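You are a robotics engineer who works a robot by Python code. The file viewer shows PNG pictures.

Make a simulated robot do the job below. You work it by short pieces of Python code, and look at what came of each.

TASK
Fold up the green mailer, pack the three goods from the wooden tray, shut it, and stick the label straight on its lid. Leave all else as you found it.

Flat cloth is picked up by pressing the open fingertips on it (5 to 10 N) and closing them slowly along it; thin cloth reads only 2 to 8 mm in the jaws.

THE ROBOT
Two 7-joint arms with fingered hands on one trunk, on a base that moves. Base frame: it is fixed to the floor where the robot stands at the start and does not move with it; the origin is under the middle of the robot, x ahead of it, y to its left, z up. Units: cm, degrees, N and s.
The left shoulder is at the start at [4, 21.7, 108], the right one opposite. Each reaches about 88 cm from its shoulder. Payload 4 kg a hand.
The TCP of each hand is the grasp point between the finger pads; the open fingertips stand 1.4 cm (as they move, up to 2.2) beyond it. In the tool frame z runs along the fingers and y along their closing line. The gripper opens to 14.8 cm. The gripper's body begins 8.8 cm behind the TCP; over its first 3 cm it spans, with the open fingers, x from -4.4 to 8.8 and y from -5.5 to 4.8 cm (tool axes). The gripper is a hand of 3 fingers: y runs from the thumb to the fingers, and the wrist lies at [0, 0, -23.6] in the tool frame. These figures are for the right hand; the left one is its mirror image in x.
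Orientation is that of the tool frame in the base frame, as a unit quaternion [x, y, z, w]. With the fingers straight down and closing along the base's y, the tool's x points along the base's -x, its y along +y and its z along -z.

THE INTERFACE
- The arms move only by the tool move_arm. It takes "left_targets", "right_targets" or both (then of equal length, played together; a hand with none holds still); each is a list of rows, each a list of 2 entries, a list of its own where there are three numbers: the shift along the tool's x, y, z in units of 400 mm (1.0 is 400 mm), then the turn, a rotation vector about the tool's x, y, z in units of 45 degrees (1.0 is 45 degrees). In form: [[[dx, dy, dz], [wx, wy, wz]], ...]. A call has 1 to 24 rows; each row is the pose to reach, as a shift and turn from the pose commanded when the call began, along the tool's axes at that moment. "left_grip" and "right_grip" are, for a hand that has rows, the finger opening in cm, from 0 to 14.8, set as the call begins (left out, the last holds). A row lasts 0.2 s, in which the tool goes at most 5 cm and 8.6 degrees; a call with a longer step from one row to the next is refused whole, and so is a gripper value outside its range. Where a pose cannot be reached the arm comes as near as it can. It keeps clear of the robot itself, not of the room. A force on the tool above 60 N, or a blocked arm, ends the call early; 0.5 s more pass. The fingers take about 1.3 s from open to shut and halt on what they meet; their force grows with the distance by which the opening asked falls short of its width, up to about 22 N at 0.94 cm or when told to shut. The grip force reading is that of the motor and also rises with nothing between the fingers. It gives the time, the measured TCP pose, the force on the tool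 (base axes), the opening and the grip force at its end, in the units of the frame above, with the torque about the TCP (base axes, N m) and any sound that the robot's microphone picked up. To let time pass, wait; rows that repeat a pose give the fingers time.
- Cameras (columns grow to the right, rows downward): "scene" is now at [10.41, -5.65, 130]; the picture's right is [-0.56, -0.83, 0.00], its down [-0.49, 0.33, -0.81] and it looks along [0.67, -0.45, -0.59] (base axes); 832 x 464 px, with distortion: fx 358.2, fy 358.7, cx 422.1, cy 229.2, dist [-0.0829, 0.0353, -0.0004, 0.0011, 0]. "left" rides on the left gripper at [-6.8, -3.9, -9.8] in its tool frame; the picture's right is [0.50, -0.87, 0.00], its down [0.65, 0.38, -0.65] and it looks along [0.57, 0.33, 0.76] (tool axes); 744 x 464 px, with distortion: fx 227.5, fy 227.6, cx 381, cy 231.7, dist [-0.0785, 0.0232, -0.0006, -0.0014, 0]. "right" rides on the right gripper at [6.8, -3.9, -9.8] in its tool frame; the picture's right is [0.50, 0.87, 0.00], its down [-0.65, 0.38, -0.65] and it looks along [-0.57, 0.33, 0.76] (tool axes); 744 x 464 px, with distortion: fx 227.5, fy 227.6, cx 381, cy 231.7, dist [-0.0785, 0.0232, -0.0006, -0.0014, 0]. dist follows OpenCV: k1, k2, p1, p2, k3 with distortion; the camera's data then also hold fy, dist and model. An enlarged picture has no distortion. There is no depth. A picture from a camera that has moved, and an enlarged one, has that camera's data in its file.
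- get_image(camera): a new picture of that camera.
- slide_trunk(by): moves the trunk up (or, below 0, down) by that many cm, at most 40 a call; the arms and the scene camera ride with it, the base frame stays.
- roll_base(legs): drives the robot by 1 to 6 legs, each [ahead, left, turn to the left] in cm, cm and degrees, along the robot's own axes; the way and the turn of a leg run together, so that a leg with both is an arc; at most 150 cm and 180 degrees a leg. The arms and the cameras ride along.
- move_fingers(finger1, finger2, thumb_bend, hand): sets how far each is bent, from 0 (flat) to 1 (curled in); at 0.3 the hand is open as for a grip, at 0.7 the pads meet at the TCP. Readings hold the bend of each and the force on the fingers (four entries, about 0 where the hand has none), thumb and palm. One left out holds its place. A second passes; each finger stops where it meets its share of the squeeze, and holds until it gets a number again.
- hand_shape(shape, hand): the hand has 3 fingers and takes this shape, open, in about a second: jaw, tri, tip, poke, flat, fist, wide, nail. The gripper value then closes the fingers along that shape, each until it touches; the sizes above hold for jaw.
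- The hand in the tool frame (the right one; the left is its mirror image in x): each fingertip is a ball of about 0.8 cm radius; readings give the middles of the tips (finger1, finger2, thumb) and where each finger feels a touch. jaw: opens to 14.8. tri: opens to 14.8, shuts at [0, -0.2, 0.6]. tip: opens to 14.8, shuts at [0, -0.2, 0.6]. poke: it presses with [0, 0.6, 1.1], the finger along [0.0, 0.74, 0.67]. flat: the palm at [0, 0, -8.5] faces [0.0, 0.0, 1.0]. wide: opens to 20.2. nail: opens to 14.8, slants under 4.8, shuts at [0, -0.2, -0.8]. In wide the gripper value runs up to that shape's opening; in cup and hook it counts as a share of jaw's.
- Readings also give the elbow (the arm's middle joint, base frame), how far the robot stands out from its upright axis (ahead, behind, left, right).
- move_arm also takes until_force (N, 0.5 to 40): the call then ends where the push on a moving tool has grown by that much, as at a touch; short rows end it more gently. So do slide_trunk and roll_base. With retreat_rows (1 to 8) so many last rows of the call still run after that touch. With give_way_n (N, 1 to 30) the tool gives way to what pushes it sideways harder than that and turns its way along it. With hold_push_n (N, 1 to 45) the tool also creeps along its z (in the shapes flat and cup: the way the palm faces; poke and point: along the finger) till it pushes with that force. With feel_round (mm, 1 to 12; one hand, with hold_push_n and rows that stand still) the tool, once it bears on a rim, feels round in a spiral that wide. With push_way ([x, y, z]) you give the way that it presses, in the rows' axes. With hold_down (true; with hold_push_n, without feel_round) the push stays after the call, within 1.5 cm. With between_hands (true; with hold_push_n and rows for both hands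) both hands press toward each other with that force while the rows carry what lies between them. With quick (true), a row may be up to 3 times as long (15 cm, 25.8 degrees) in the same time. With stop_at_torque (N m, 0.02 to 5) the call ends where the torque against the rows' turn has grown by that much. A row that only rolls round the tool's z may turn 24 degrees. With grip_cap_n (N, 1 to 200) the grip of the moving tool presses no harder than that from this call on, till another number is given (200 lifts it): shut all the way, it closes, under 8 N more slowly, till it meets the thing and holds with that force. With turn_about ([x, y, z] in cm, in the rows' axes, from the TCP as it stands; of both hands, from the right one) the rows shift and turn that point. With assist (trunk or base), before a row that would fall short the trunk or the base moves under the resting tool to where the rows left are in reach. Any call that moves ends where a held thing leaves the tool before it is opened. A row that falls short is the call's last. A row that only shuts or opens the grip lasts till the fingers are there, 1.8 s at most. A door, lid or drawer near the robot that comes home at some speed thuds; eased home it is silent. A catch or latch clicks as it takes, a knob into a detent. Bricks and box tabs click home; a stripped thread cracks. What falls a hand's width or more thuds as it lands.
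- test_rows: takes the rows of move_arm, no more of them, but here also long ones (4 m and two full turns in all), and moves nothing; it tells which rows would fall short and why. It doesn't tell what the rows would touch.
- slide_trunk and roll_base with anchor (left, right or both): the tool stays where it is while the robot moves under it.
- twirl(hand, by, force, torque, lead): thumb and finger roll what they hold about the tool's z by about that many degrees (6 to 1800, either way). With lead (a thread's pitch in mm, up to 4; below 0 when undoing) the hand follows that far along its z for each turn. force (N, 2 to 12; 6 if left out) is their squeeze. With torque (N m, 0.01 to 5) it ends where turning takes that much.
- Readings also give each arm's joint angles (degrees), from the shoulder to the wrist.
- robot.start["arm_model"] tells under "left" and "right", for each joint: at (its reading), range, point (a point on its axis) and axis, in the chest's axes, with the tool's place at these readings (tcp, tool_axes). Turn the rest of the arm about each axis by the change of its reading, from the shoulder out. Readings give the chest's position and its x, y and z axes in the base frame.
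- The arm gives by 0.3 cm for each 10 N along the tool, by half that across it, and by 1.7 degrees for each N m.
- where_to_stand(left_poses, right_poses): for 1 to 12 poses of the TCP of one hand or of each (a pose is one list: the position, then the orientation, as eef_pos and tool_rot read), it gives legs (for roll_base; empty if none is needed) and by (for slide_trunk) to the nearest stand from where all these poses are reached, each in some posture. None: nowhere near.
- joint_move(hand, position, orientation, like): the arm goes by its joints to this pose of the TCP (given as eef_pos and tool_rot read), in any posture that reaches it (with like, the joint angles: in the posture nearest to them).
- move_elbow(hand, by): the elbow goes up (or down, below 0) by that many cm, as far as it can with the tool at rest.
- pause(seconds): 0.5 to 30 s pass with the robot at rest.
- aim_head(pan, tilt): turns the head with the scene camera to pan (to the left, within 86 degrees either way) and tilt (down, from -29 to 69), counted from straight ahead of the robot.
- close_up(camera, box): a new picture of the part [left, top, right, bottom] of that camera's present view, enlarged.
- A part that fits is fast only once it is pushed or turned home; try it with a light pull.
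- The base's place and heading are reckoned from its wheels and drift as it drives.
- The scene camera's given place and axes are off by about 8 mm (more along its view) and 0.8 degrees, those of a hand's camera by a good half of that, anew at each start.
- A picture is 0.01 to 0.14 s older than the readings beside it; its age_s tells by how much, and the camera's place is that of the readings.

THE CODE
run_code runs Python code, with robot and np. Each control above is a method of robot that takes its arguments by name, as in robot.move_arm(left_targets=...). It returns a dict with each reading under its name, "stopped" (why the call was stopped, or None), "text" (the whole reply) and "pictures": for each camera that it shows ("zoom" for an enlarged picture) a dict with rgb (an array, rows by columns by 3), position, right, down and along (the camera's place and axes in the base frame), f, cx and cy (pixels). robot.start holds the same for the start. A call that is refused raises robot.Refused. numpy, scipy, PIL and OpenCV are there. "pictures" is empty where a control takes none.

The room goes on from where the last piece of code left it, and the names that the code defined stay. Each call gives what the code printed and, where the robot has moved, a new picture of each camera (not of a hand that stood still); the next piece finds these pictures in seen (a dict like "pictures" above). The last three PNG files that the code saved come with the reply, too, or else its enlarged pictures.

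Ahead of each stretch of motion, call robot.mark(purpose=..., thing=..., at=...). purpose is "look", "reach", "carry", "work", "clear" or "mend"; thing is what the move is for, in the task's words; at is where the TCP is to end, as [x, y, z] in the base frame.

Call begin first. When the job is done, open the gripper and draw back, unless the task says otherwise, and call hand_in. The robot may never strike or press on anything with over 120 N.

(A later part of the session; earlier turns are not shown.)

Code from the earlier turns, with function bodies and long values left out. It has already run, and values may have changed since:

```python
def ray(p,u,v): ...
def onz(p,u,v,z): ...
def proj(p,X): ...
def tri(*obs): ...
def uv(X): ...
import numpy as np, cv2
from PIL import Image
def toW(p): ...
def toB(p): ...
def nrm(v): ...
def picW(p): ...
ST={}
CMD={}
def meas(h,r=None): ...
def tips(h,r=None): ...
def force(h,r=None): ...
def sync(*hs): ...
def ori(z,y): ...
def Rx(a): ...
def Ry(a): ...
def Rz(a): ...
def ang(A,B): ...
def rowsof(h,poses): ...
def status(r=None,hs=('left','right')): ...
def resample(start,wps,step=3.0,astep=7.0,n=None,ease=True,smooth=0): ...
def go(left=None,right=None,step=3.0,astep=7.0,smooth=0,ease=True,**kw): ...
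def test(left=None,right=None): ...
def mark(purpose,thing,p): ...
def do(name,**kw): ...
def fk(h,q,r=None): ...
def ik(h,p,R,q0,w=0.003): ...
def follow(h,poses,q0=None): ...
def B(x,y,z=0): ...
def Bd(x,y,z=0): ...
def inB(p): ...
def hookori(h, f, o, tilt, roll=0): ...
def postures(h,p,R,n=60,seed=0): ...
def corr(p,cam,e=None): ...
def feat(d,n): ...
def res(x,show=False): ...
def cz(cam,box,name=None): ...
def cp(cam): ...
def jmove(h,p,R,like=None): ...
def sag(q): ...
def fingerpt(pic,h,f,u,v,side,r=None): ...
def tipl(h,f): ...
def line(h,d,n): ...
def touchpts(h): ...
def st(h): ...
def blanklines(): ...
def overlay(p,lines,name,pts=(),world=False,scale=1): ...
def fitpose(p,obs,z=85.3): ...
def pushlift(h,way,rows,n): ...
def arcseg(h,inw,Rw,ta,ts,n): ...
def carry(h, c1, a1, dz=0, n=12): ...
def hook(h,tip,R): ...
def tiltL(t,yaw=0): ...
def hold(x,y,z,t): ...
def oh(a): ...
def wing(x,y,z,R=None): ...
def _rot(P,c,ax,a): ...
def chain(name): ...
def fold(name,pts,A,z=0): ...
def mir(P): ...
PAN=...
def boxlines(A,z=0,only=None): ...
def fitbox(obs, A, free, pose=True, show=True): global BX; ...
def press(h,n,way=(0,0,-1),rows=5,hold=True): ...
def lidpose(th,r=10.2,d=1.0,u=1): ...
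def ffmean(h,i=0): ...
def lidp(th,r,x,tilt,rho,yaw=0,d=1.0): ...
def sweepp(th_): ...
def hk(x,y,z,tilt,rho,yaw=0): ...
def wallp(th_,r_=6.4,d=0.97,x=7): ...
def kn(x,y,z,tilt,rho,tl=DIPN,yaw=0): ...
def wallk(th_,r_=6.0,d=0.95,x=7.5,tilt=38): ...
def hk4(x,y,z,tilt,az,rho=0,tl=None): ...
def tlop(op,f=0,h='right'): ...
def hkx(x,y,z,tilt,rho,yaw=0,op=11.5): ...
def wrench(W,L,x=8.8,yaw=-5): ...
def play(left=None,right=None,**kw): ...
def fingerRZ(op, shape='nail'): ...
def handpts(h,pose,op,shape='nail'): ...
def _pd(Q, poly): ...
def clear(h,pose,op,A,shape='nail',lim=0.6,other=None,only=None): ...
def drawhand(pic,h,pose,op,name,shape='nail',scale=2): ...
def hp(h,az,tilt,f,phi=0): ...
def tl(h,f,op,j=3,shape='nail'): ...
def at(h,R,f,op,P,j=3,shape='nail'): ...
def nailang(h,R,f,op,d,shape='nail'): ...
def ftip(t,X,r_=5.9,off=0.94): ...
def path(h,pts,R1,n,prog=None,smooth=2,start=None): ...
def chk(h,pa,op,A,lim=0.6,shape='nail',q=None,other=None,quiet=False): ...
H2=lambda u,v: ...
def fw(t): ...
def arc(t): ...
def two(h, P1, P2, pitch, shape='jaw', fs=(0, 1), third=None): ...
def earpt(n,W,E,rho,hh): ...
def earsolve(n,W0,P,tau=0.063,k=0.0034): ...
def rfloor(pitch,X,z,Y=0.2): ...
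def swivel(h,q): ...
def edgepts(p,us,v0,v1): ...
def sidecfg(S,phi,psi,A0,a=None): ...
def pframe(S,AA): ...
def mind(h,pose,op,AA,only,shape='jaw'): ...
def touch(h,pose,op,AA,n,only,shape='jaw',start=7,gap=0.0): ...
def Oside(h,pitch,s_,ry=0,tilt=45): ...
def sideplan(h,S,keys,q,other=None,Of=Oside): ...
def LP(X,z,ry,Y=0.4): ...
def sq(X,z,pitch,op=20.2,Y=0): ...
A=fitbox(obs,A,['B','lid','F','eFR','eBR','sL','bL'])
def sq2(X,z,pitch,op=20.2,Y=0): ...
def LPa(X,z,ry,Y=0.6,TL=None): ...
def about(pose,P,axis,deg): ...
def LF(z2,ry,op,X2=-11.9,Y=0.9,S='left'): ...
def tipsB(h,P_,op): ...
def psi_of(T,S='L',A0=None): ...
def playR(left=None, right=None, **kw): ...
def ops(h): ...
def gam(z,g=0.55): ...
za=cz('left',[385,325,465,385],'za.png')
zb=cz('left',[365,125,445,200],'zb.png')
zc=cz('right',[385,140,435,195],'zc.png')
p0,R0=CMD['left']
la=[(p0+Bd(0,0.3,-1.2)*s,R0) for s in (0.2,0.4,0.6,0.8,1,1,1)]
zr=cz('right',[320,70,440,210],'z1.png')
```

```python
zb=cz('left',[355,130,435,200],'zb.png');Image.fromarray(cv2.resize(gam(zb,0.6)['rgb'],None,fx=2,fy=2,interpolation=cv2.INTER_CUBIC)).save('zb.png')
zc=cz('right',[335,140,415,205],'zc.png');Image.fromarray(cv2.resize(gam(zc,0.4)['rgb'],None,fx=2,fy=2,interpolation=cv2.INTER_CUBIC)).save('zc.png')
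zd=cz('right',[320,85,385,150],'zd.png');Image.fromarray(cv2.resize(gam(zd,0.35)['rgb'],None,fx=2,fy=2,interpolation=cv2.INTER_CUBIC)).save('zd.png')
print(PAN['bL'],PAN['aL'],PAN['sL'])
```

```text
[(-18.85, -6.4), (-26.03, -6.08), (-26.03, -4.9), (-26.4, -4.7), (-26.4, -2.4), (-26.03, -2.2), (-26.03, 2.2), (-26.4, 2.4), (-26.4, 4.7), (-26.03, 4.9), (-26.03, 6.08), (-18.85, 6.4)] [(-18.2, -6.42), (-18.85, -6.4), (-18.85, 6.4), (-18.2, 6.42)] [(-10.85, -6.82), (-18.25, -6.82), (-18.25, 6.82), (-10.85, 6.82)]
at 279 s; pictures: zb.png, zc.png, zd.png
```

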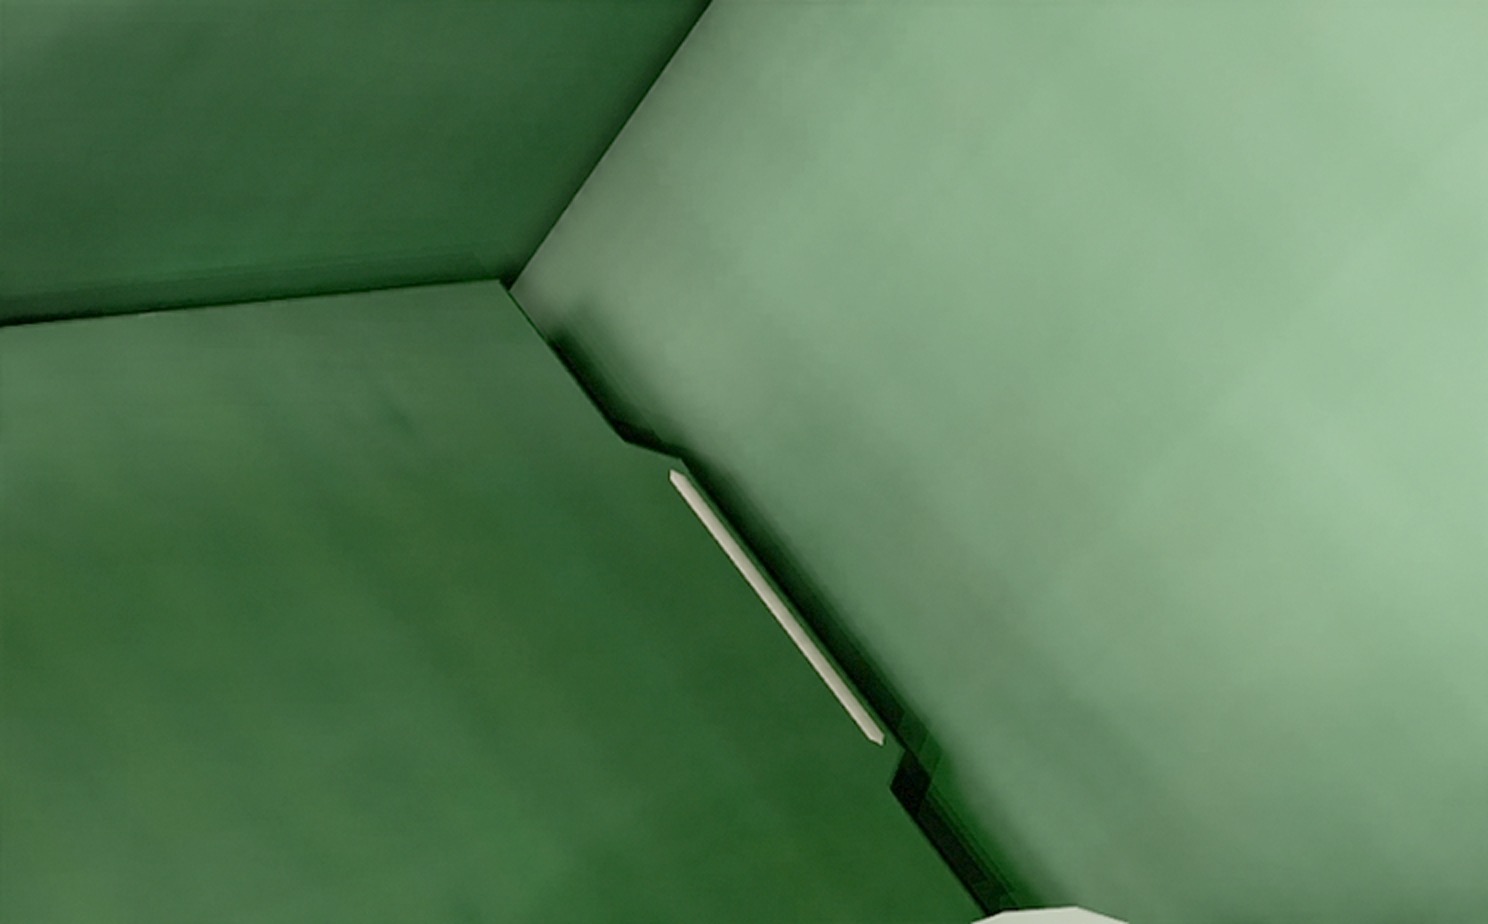

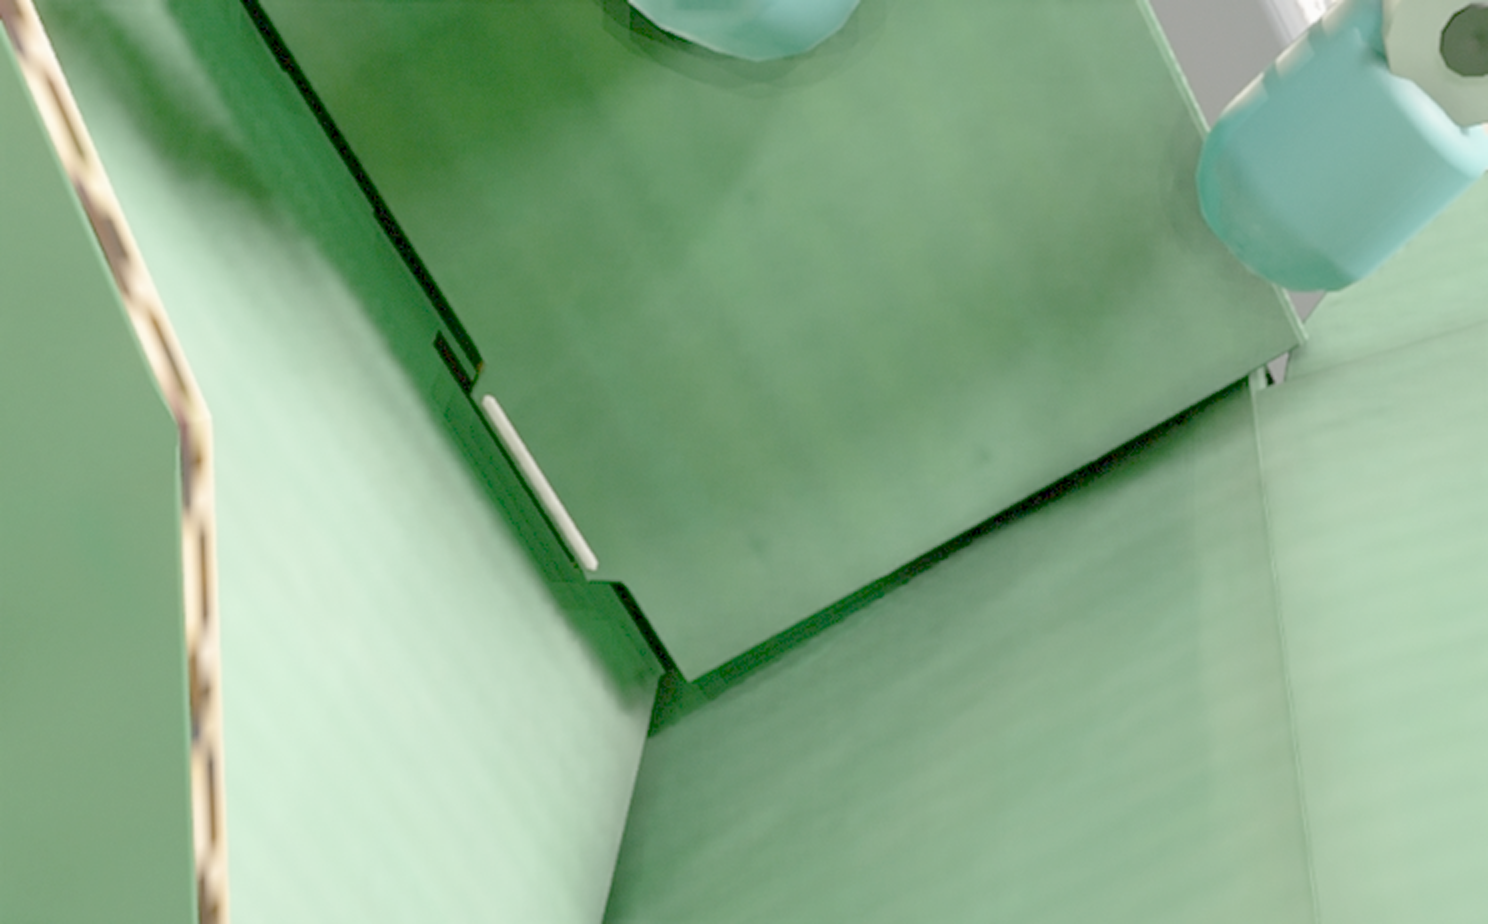

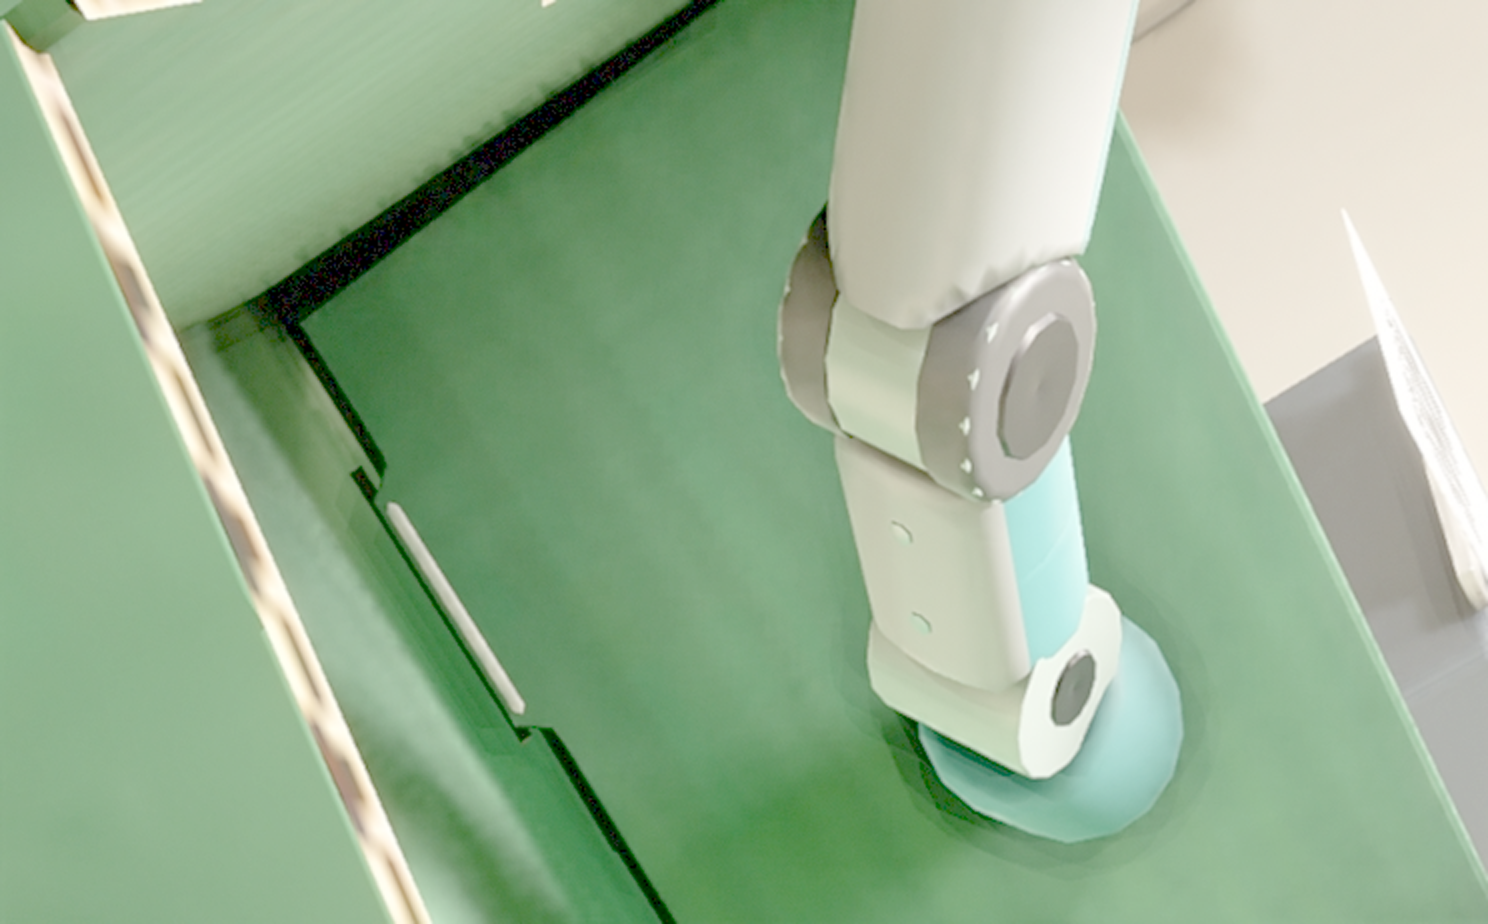

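```python
def T2(a,b):
    r=tri((zb,*H2(*a)),(zc,*H2(*b)));return r
for a,b in (((675,472),(595,567)),((880,742),(488,400)),((499,280),(690,683)),((683,459),(590,580))):
    r=T2(a,b);print(r if not isinstance(r,np.ndarray) else inB(r))
print('slot',[inB(onz(zc,*H2(*u),85.3)).round(2) for u in ((433,345),(441,331),(578,570))],[inB(onz(zd,*H2(*u),85.3)).round(2) for u in ((351,476),(360,466),(524,741))])
print('crease L',[inB(onz(zb,*H2(*u),85.3)).round(2) for u in ((513,288),(712,0))],'R',[inB(onz(zc,*H2(*u),85.3)).round(2) for u in ((662,678),(603,922))])
```

```text
(array([-9.93, 37.67, 85.79]), [0.11, 0.11])
(array([-10.44,  35.73,  85.74]), [0.08, 0.08])
(array([-9.6 , 39.21, 85.98]), [0.11, 0.11])
(array([-9.88, 37.74, 85.68]), [0.1, 0.1])
slot [array([-9.64,  1.99,  0.  ]), array([-10.06,   2.02,   0.  ]), array([-9.61,  4.74,  0.  ])] [array([-9.83, -4.87,  0.  ]), array([-10.19,  -4.88,   0.  ]), array([-9.86, -2.17,  0.  ])]
crease L [array([-9.13,  6.67,  0.  ]), array([-7.07,  6.63,  0.  ])] R [array([-9.98,  6.37,  0.  ]), array([-4.84,  6.24,  0.  ])]
at 279 s; pictures: none, as the robot has not moved
```

```python
A.update(sL=89,aL=43,bL=126)
la=[(p0+Bd(0,0.3,-1.2)*s,R0) for s in (0.6,0.25,0.1)]
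playR(left=la);st(['left'])
do('move_fingers',hand='left',finger1=0.43,thumb_bend=0.695);st(['left']);print(ST['r']['left_bend'])
do('move_fingers',hand='left',finger2=0.8);st(['left','right']);print(ST['r']['left_bend'])
zr=cz('right',[320,70,440,210],'z1.png');Image.fromarray(gam(zr)['rgb']).save('z1.png')
m1=cz('scene',[230,0,720,320],'m1.png');overlay(m1,boxlines(A),'m1o.png',scale=2)
```

```text
t 280.6 stop:  []
  left B [-9.22  0.25  5.32] err [-0.11 -0.1  -0.05] F [-2.14  0.28 -0.5 ] ff [0.0, 10.4, 0.0, 0.0, 8.6, 0.0] open 3.81
    tips [[-9.62, 4.5, 8.74], [-12.09, 0.21, 4.15], [-9.49, 0.25, 5.52]] touch [None, [-11.47, 0.22, 4.04], [-10.08, 0.59, 4.79]] q [112.0, 32.0, -119.0, 130.0, -158.0, 83.0, -39.0]
t 281.8 stop:  []
  left B [-9.19  0.23  5.35] err [-0.08 -0.13 -0.02] F [-0.57 -0.36  0.7 ] ff [0.1, 1.3, 0.0, 0.0, 0.8, 0.0] open 5.76
    tips [[-9.59, 4.78, 9.04], [-12.27, 0.26, 4.17], [-7.15, 0.39, 3.8]] touch [None, [-11.57, 0.2, 4.07], [-7.66, 0.27, 3.36]] q [112.0, 32.0, -118.0, 130.0, -158.0, 83.0, -39.0]
[0.43, 0.57, 0.66]
t 283.2 stop:  []
  left B [-9.24  0.29  5.26] err [-0.14 -0.06 -0.11] F [-4.98  1.49 -0.2 ] ff [0.1, 6.0, 0.0, 0.0, 1.1, 0.0] open 5.75
    tips [[-9.65, 4.83, 8.97], [-11.74, 0.3, 4.07], [-7.21, 0.46, 3.71]] touch [None, [-11.13, 0.23, 4.02], [-7.86, 0.37, 3.36]] q [112.0, 32.0, -119.0, 130.0, -158.0, 83.0, -39.0]
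  right B [10.4  -0.09  6.74] err [0.22 0.08 0.04] F [ 4.77 -1.41 -0.2 ] ff [0.0, 1.1, 0.1, 0.0, 5.7, 0.0] open 15.04
    tips [[9.63, -0.13, 15.12], [9.61, 7.11, 2.65], [10.65, -7.39, 2.5]] touch [None, [10.22, 6.32, 2.6], [10.07, -6.99, 2.42]] q [29.0, 1.0, 18.0, 103.0, -138.0, 128.0, 145.0]
[0.43, 0.6, 0.66]
at 283 s; pictures: scene, left, z1.png, m1.png, m1o.png
```

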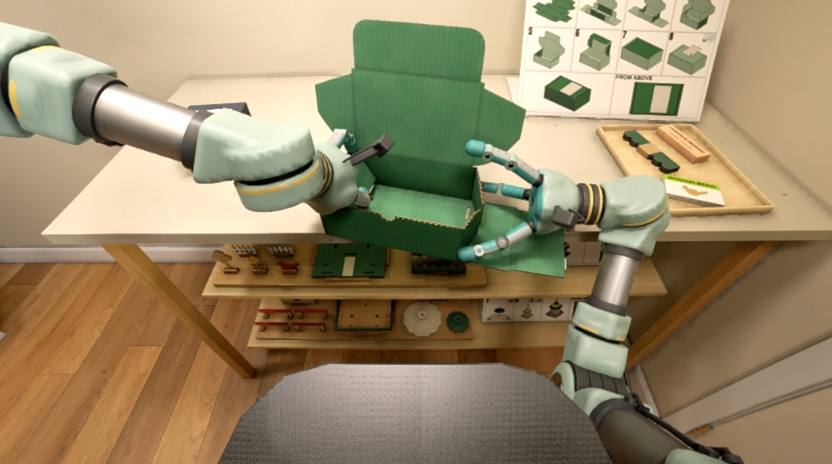

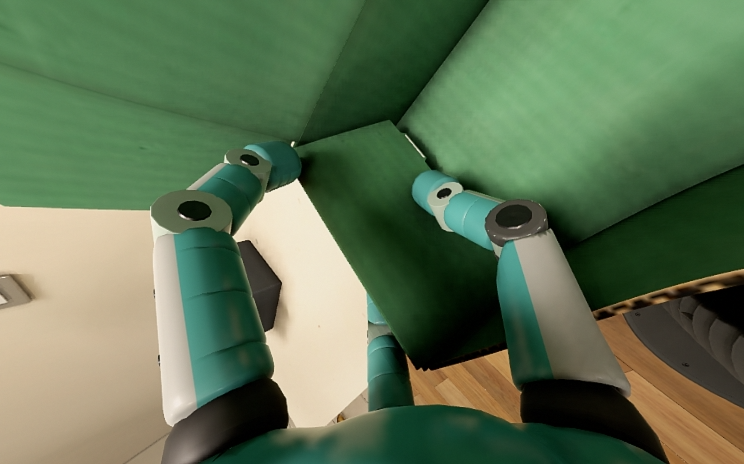

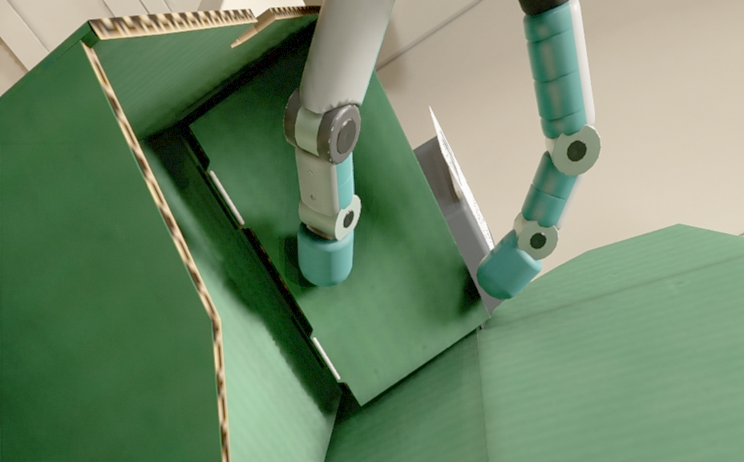

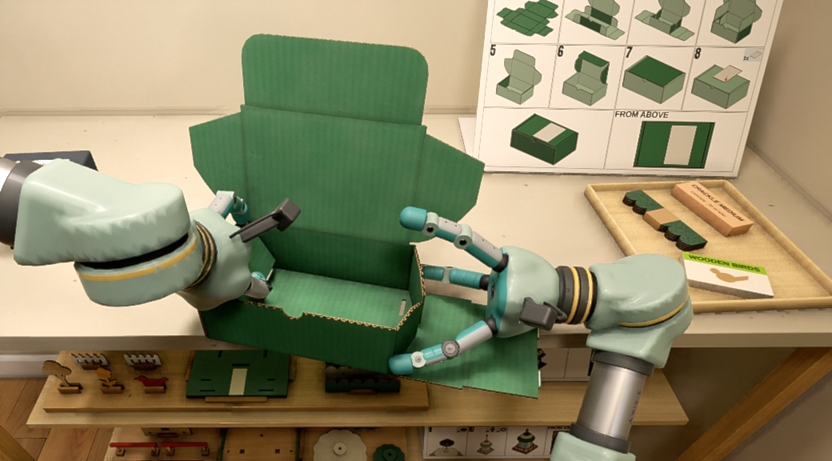

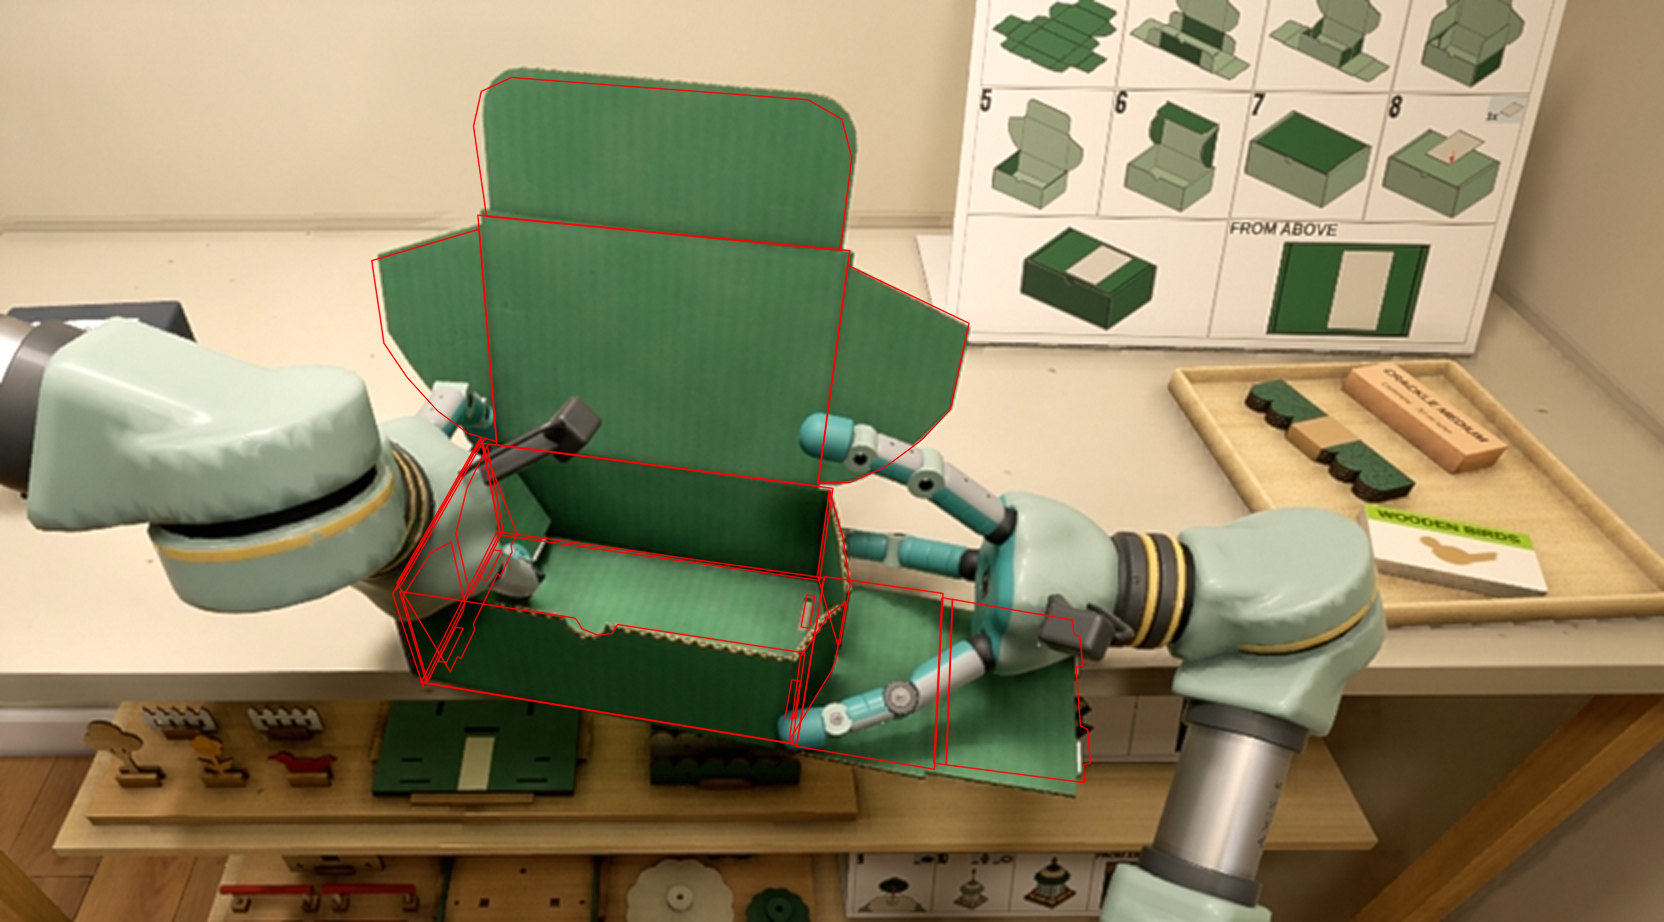

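```python
p0,R0=CMD['left'];la=[(p0+Bd(-0.95,0.1,0)*s,R0) for s in (0.25,0.5,0.75,1,1)]
playR(left=la);st(['left','right']);print(ST['r']['left_bend'])
do('move_fingers',hand='left',thumb_bend=0.76);st(['left','right']);print(ST['r']['left_bend'])
zr=cz('right',[320,70,440,210],'z1.png');Image.fromarray(gam(zr)['rgb']).save('z1.png')
```

```text
t 284.4 stop:  []
  left B [-9.91  0.25  5.33] err [ 0.14 -0.2  -0.04] F [-2.38  1.56  0.1 ] ff [0.0, 3.3, 0.0, 0.1, 1.3, 0.1] open 5.75
    tips [[-10.3, 4.8, 9.03], [-11.96, 0.27, 4.23], [-7.88, 0.41, 3.78]] touch [None, [-11.29, 0.17, 4.08], [-8.54, 0.38, 3.48]] q [112.0, 33.0, -119.0, 130.0, -158.0, 82.0, -40.0]
  right B [10.2  -0.21  6.67] err [ 0.02 -0.04 -0.03] F [ 1.52 -1.05 -0.1 ] ff [0.0, 1.2, 0.0, 0.0, 3.4, 0.1] open 14.98
    tips [[9.47, -0.24, 15.06], [9.43, 6.99, 2.58], [10.26, -7.5, 2.5]] touch [None, [9.99, 6.34, 2.62], [9.96, -7.04, 2.44]] q [29.0, 0.0, 18.0, 103.0, -138.0, 128.0, 145.0]
[0.43, 0.62, 0.66]
t 285.7 stop:  []
  left B [-9.9   0.26  5.37] err [ 0.15 -0.19  0.  ] F [-0.57 -0.36 -0.2 ] ff [0.0, 5.2, 0.1, 0.0, 4.1, 0.0] open 4.78
    tips [[-10.31, 4.81, 9.07], [-12.11, 0.33, 4.37], [-9.07, 0.39, 4.75]] touch [None, [-11.41, 0.29, 4.31], [-9.67, 0.38, 4.61]] q [112.0, 33.0, -119.0, 130.0, -158.0, 82.0, -40.0]
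  right B [10.22 -0.19  6.71] err [ 0.04 -0.02  0.01] F [ 1.1   0.01 -0.7 ] ff [0.0, 1.5, 0.1, 0.1, 2.2, 0.0] open 14.92
    tips [[9.47, -0.26, 15.1], [9.48, 7.03, 2.66], [10.24, -7.29, 2.55]] touch [None, [9.85, 6.35, 2.6], [9.76, -6.9, 2.44]] q [29.0, 0.0, 18.0, 104.0, -138.0, 128.0, 145.0]
[0.43, 0.62, 0.68]
at 286 s; pictures: scene, left, z1.png
```

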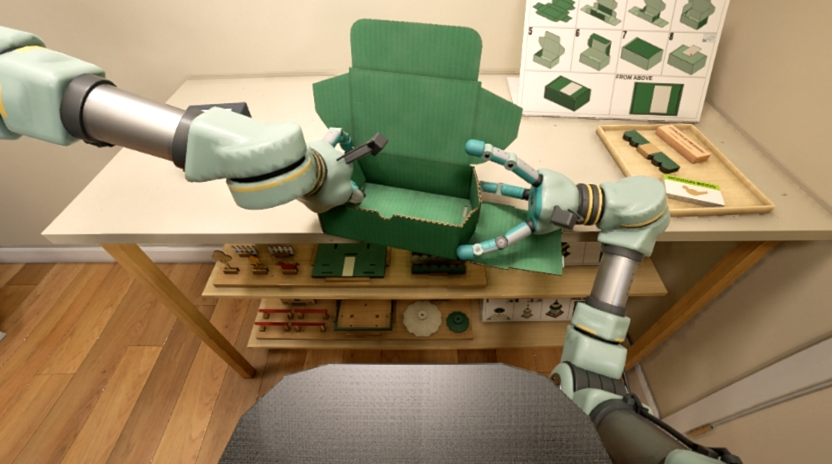

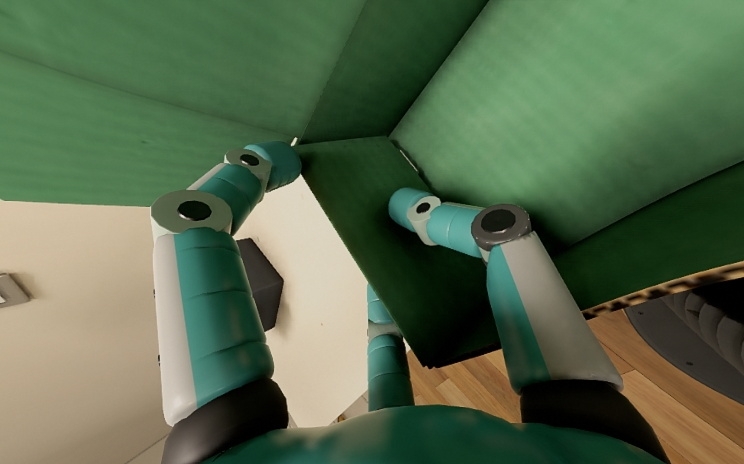

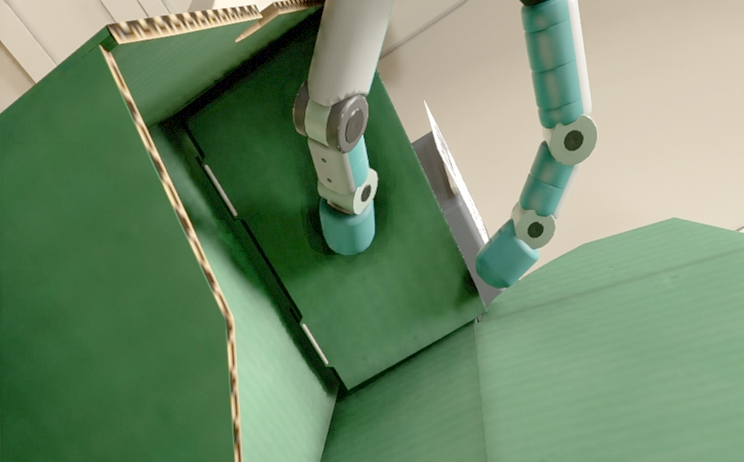

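```python
pl=cp('left');za=cz('left',[270,130,460,390],'za.png');Image.fromarray(gam(za,0.6)['rgb']).save('za.png')
def ray(p,u,v):
    return nrm(onz(p,u,v,60.0 if p['along'][2]<0 or True else 120)-p['position'])
def plane(p,a,b):
    n=np.cross(ray(p,*a),ray(p,*b));n=nrm(n);return n,n@p['position']
def line2(P1,P2,Ys):
    out=[]
    for Y in Ys:
        ny=Bd(0,1,0);M=np.array([P1[0],P2[0],ny]);out.append(inB(np.linalg.solve(M,[P1[1],P2[1],ny@B(0,Y,0)])))
    return np.array(out).round(2)
print(line2(plane(pl,(303,177),(421,365)),plane(zr,(379,72),(487,312)),[-5,0,4.5]))
print(inB(tips('left')).round(2))
```

```text
Traceback (most recent call last):
  File "code168", line 3, in ray
    return nrm(onz(p,u,v,60.0 if p['along'][2]<0 or True else 120)-p['position'])
               ~~~^^^^^^^^^^^^^^^^^^^^^^^^^^^^^^^^^^^^^^^^^^^^^^^^
  File "code3", line 16, in onz
    o,d=ray(p,u,v); return o+d*(z-o[2])/d[2]
        ~~~^^^^^^^
  File "code168", line 3, in ray
    return nrm(onz(p,u,v,60.0 if p['along'][2]<0 or True else 120)-p['position'])
               ~~~^^^^^^^^^^^^^^^^^^^^^^^^^^^^^^^^^^^^^^^^^^^^^^^^
  File "code3", line 16, in onz
    o,d=ray(p,u,v); return o+d*(z-o[2])/d[2]
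        ~~~^^^^^^^
RecursionError: maximum recursion depth exceeded
at 286 s; pictures: za.png
```

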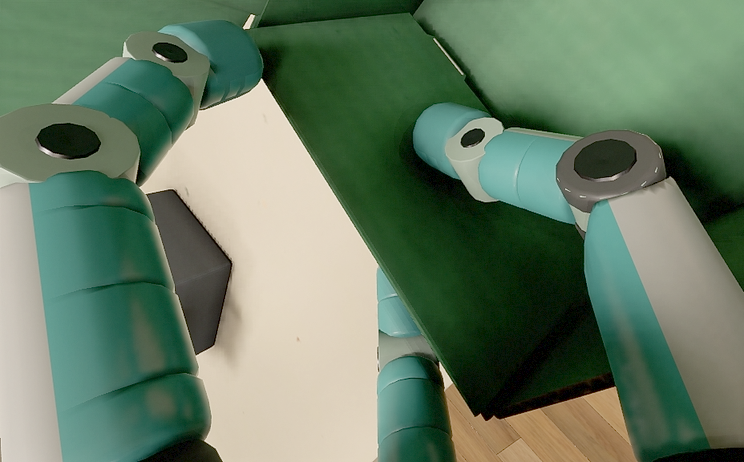

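```python
print({k:v for k,v in pl.items() if k!='rgb'});print({k:v for k,v in zr.items() if k!='rgb'})
def ray(p,u,v):
    f=p['f'];fy=p.get('fy',f);dist=p.get('dist')
    if dist is not None and np.any(dist):
        K=np.array([[f,0,p['cx']],[0,fy,p['cy']],[0,0,1.]])
        x,y=cv2.undistortPointsIter(np.array([[[u,v]]],float),K,np.array(dist,float),None,None,(cv2.TERM_CRITERIA_COUNT|cv2.TERM_CRITERIA_EPS,50,1e-9))[0,0]
    else: x,y=(u-p['cx'])/f,(v-p['cy'])/fy
    return np.array(p['position'],float),nrm(np.array(p['along'])+x*np.array(p['right'])+y*np.array(p['down']))
for p_ in (pl,zr,m1):
    o_,d_=ray(p_,100,400);print(proj(p_,o_+20*d_))
def plane(p,a,b):
    n=nrm(np.cross(ray(p,*a)[1],ray(p,*b)[1]));return n,n@p['position']
def line2(P1,P2,Ys):
    out=[]
    for Y in Ys:
        ny=Bd(0,1,0);M=np.array([P1[0],P2[0],ny]);out.append(inB(np.linalg.solve(M,[P1[1],P2[1],ny@B(0,Y,0)])))
    return np.array(out).round(2)
print(line2(plane(za,(263,80),(476,415)),plane(zr,(379,72),(487,312)),[-5,0,4.5]))
print(inB(tips('left')).round(2))
```

```text
{'position': array([ -6.26,  28.97, 100.54]), 'right': array([ 0.42, -0.67, -0.61]), 'down': array([-0.74, -0.64,  0.19]), 'along': array([-0.52,  0.37, -0.77]), 'f': 227.5, 'cx': 381.0, 'cy': 231.7, 'fy': 227.6, 'dist': array([-0.08,  0.02, -0.  , -0.  ,  0.  ]), 'model': 'radial', 'age_s': 0.042}
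{'position': array([16.97, 21.16, 96.3 ]), 'right': array([0.05, 0.49, 0.87]), 'down': array([ 0.75,  0.55, -0.35]), 'along': array([-0.65,  0.67, -0.34]), 'f': 717.4, 'cx': 374.4, 'cy': 530.2, 'age_s': 0.04}
[[ 99.97 400.04]]
[[ 99.91 400.08]]
[[100.06 399.99]]
[[-11.45  -5.     7.88]
 [-11.39   0.     7.79]
 [-11.33   4.5    7.71]]
[[-10.31   4.81   9.07]
 [-12.11   0.33   4.37]
 [ -9.07   0.39   4.75]]
at 286 s; pictures: none, as the robot has not moved
```

```python
def snd():
    return [l for l in ST['r']['text'].split('\n') if not l.startswith(('left','right','chest','trunk','robot','stands','head','t:'))]
th=tips('left')[2];c0=(CMD['left'][0],CMD['left'][1])
la=[about(c0,th,Bd(0,1,0),-d) for d in (2.5,6,9.5,12.5,14)]
playR(left=la);st(['left'])
press('left',22,rows=8);st(['left','right']);print(snd(),ST['r']['left_bend'])
zr=cz('right',[320,70,440,210],'z1.png');Image.fromarray(gam(zr)['rgb']).save('z1.png')
```

```text
t 287.0 stop:  []
  left B [-10.13   0.3    5.18] err [ 0.05 -0.16  0.07] F [-2.26  0.47  3.  ] ff [0.0, 6.0, 0.1, 0.1, 4.1, 0.0] open 4.86
    tips [[-11.36, 4.84, 8.7], [-11.95, 0.56, 4.05], [-9.06, 0.39, 4.71]] touch [None, [-11.33, 0.55, 3.84], [-9.78, 0.41, 4.39]] q [106.0, 43.0, -113.0, 129.0, -155.0, 70.0, -37.0]
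t 289.2 stop:  []
  left B [-10.27   0.4    3.24] err [0. 0. 0.] F [-3.62  0.93 11.  ] ff [4.9, 6.2, 0.0, 0.0, 8.7, 0.0] open 5.04
    tips [[-11.68, 4.95, 6.74], [-12.08, 0.82, 2.59], [-9.15, 0.52, 2.71]] touch [[-11.06, 4.96, 6.67], [-11.4, 0.89, 2.56], [-9.7, 0.52, 2.62]] q [103.0, 43.0, -113.0, 129.0, -159.0, 70.0, -35.0]
  right B [10.36 -0.15  6.63] err [ 0.18  0.01 -0.07] F [ 1.59  0.17 -1.4 ] ff [0.0, 0.8, 0.1, 0.0, 2.3, 0.0] open 14.96
    tips [[9.61, -0.2, 15.02], [9.55, 7.14, 2.46], [10.43, -7.36, 2.43]] touch [None, [10.11, 6.36, 2.59], [9.86, -7.04, 2.43]] q [29.0, 0.0, 18.0, 103.0, -138.0, 128.0, 145.0]
[] [0.43, 0.66, 0.68]
at 289 s; pictures: scene, left, z1.png
```

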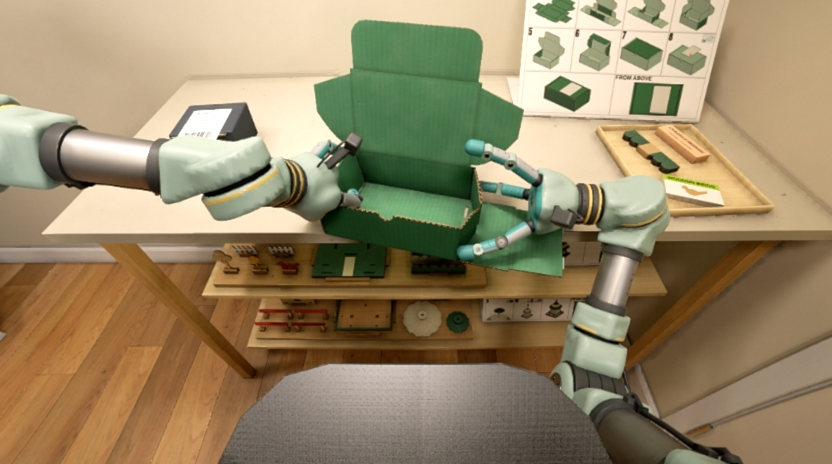

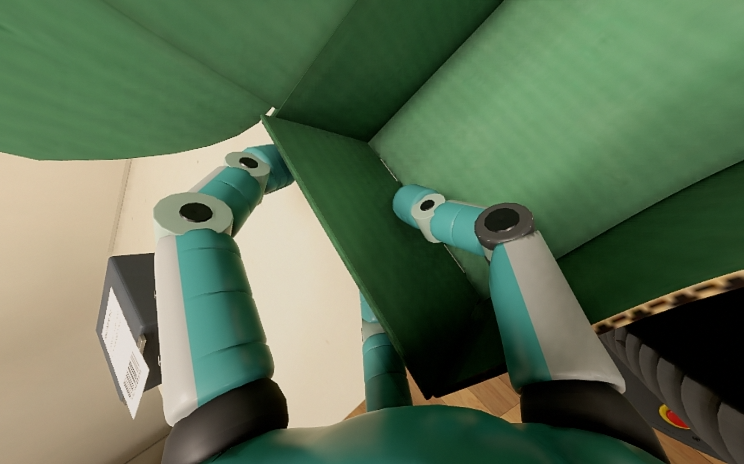

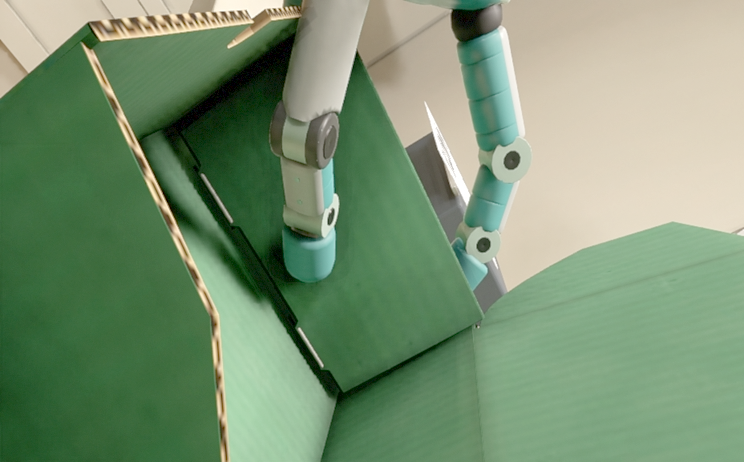

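```python
def big(cam,box,name,g=0.55,s=1.6):
    z=cz(cam,box,name);Image.fromarray(cv2.resize(gam(z,g)['rgb'],None,fx=s,fy=s,interpolation=cv2.INTER_CUBIC)).save(name);return z
za=big('left',[250,90,410,200],'za.png',0.6,2)
zb=big('left',[400,240,530,410],'zb.png',0.4,2)
zc=big('right',[335,140,415,205],'zc.png',0.4,2)
print(inB(za['position']))
```

```text
[-6.32 -3.1  14.26]
at 289 s; pictures: za.png, zb.png, zc.png
```

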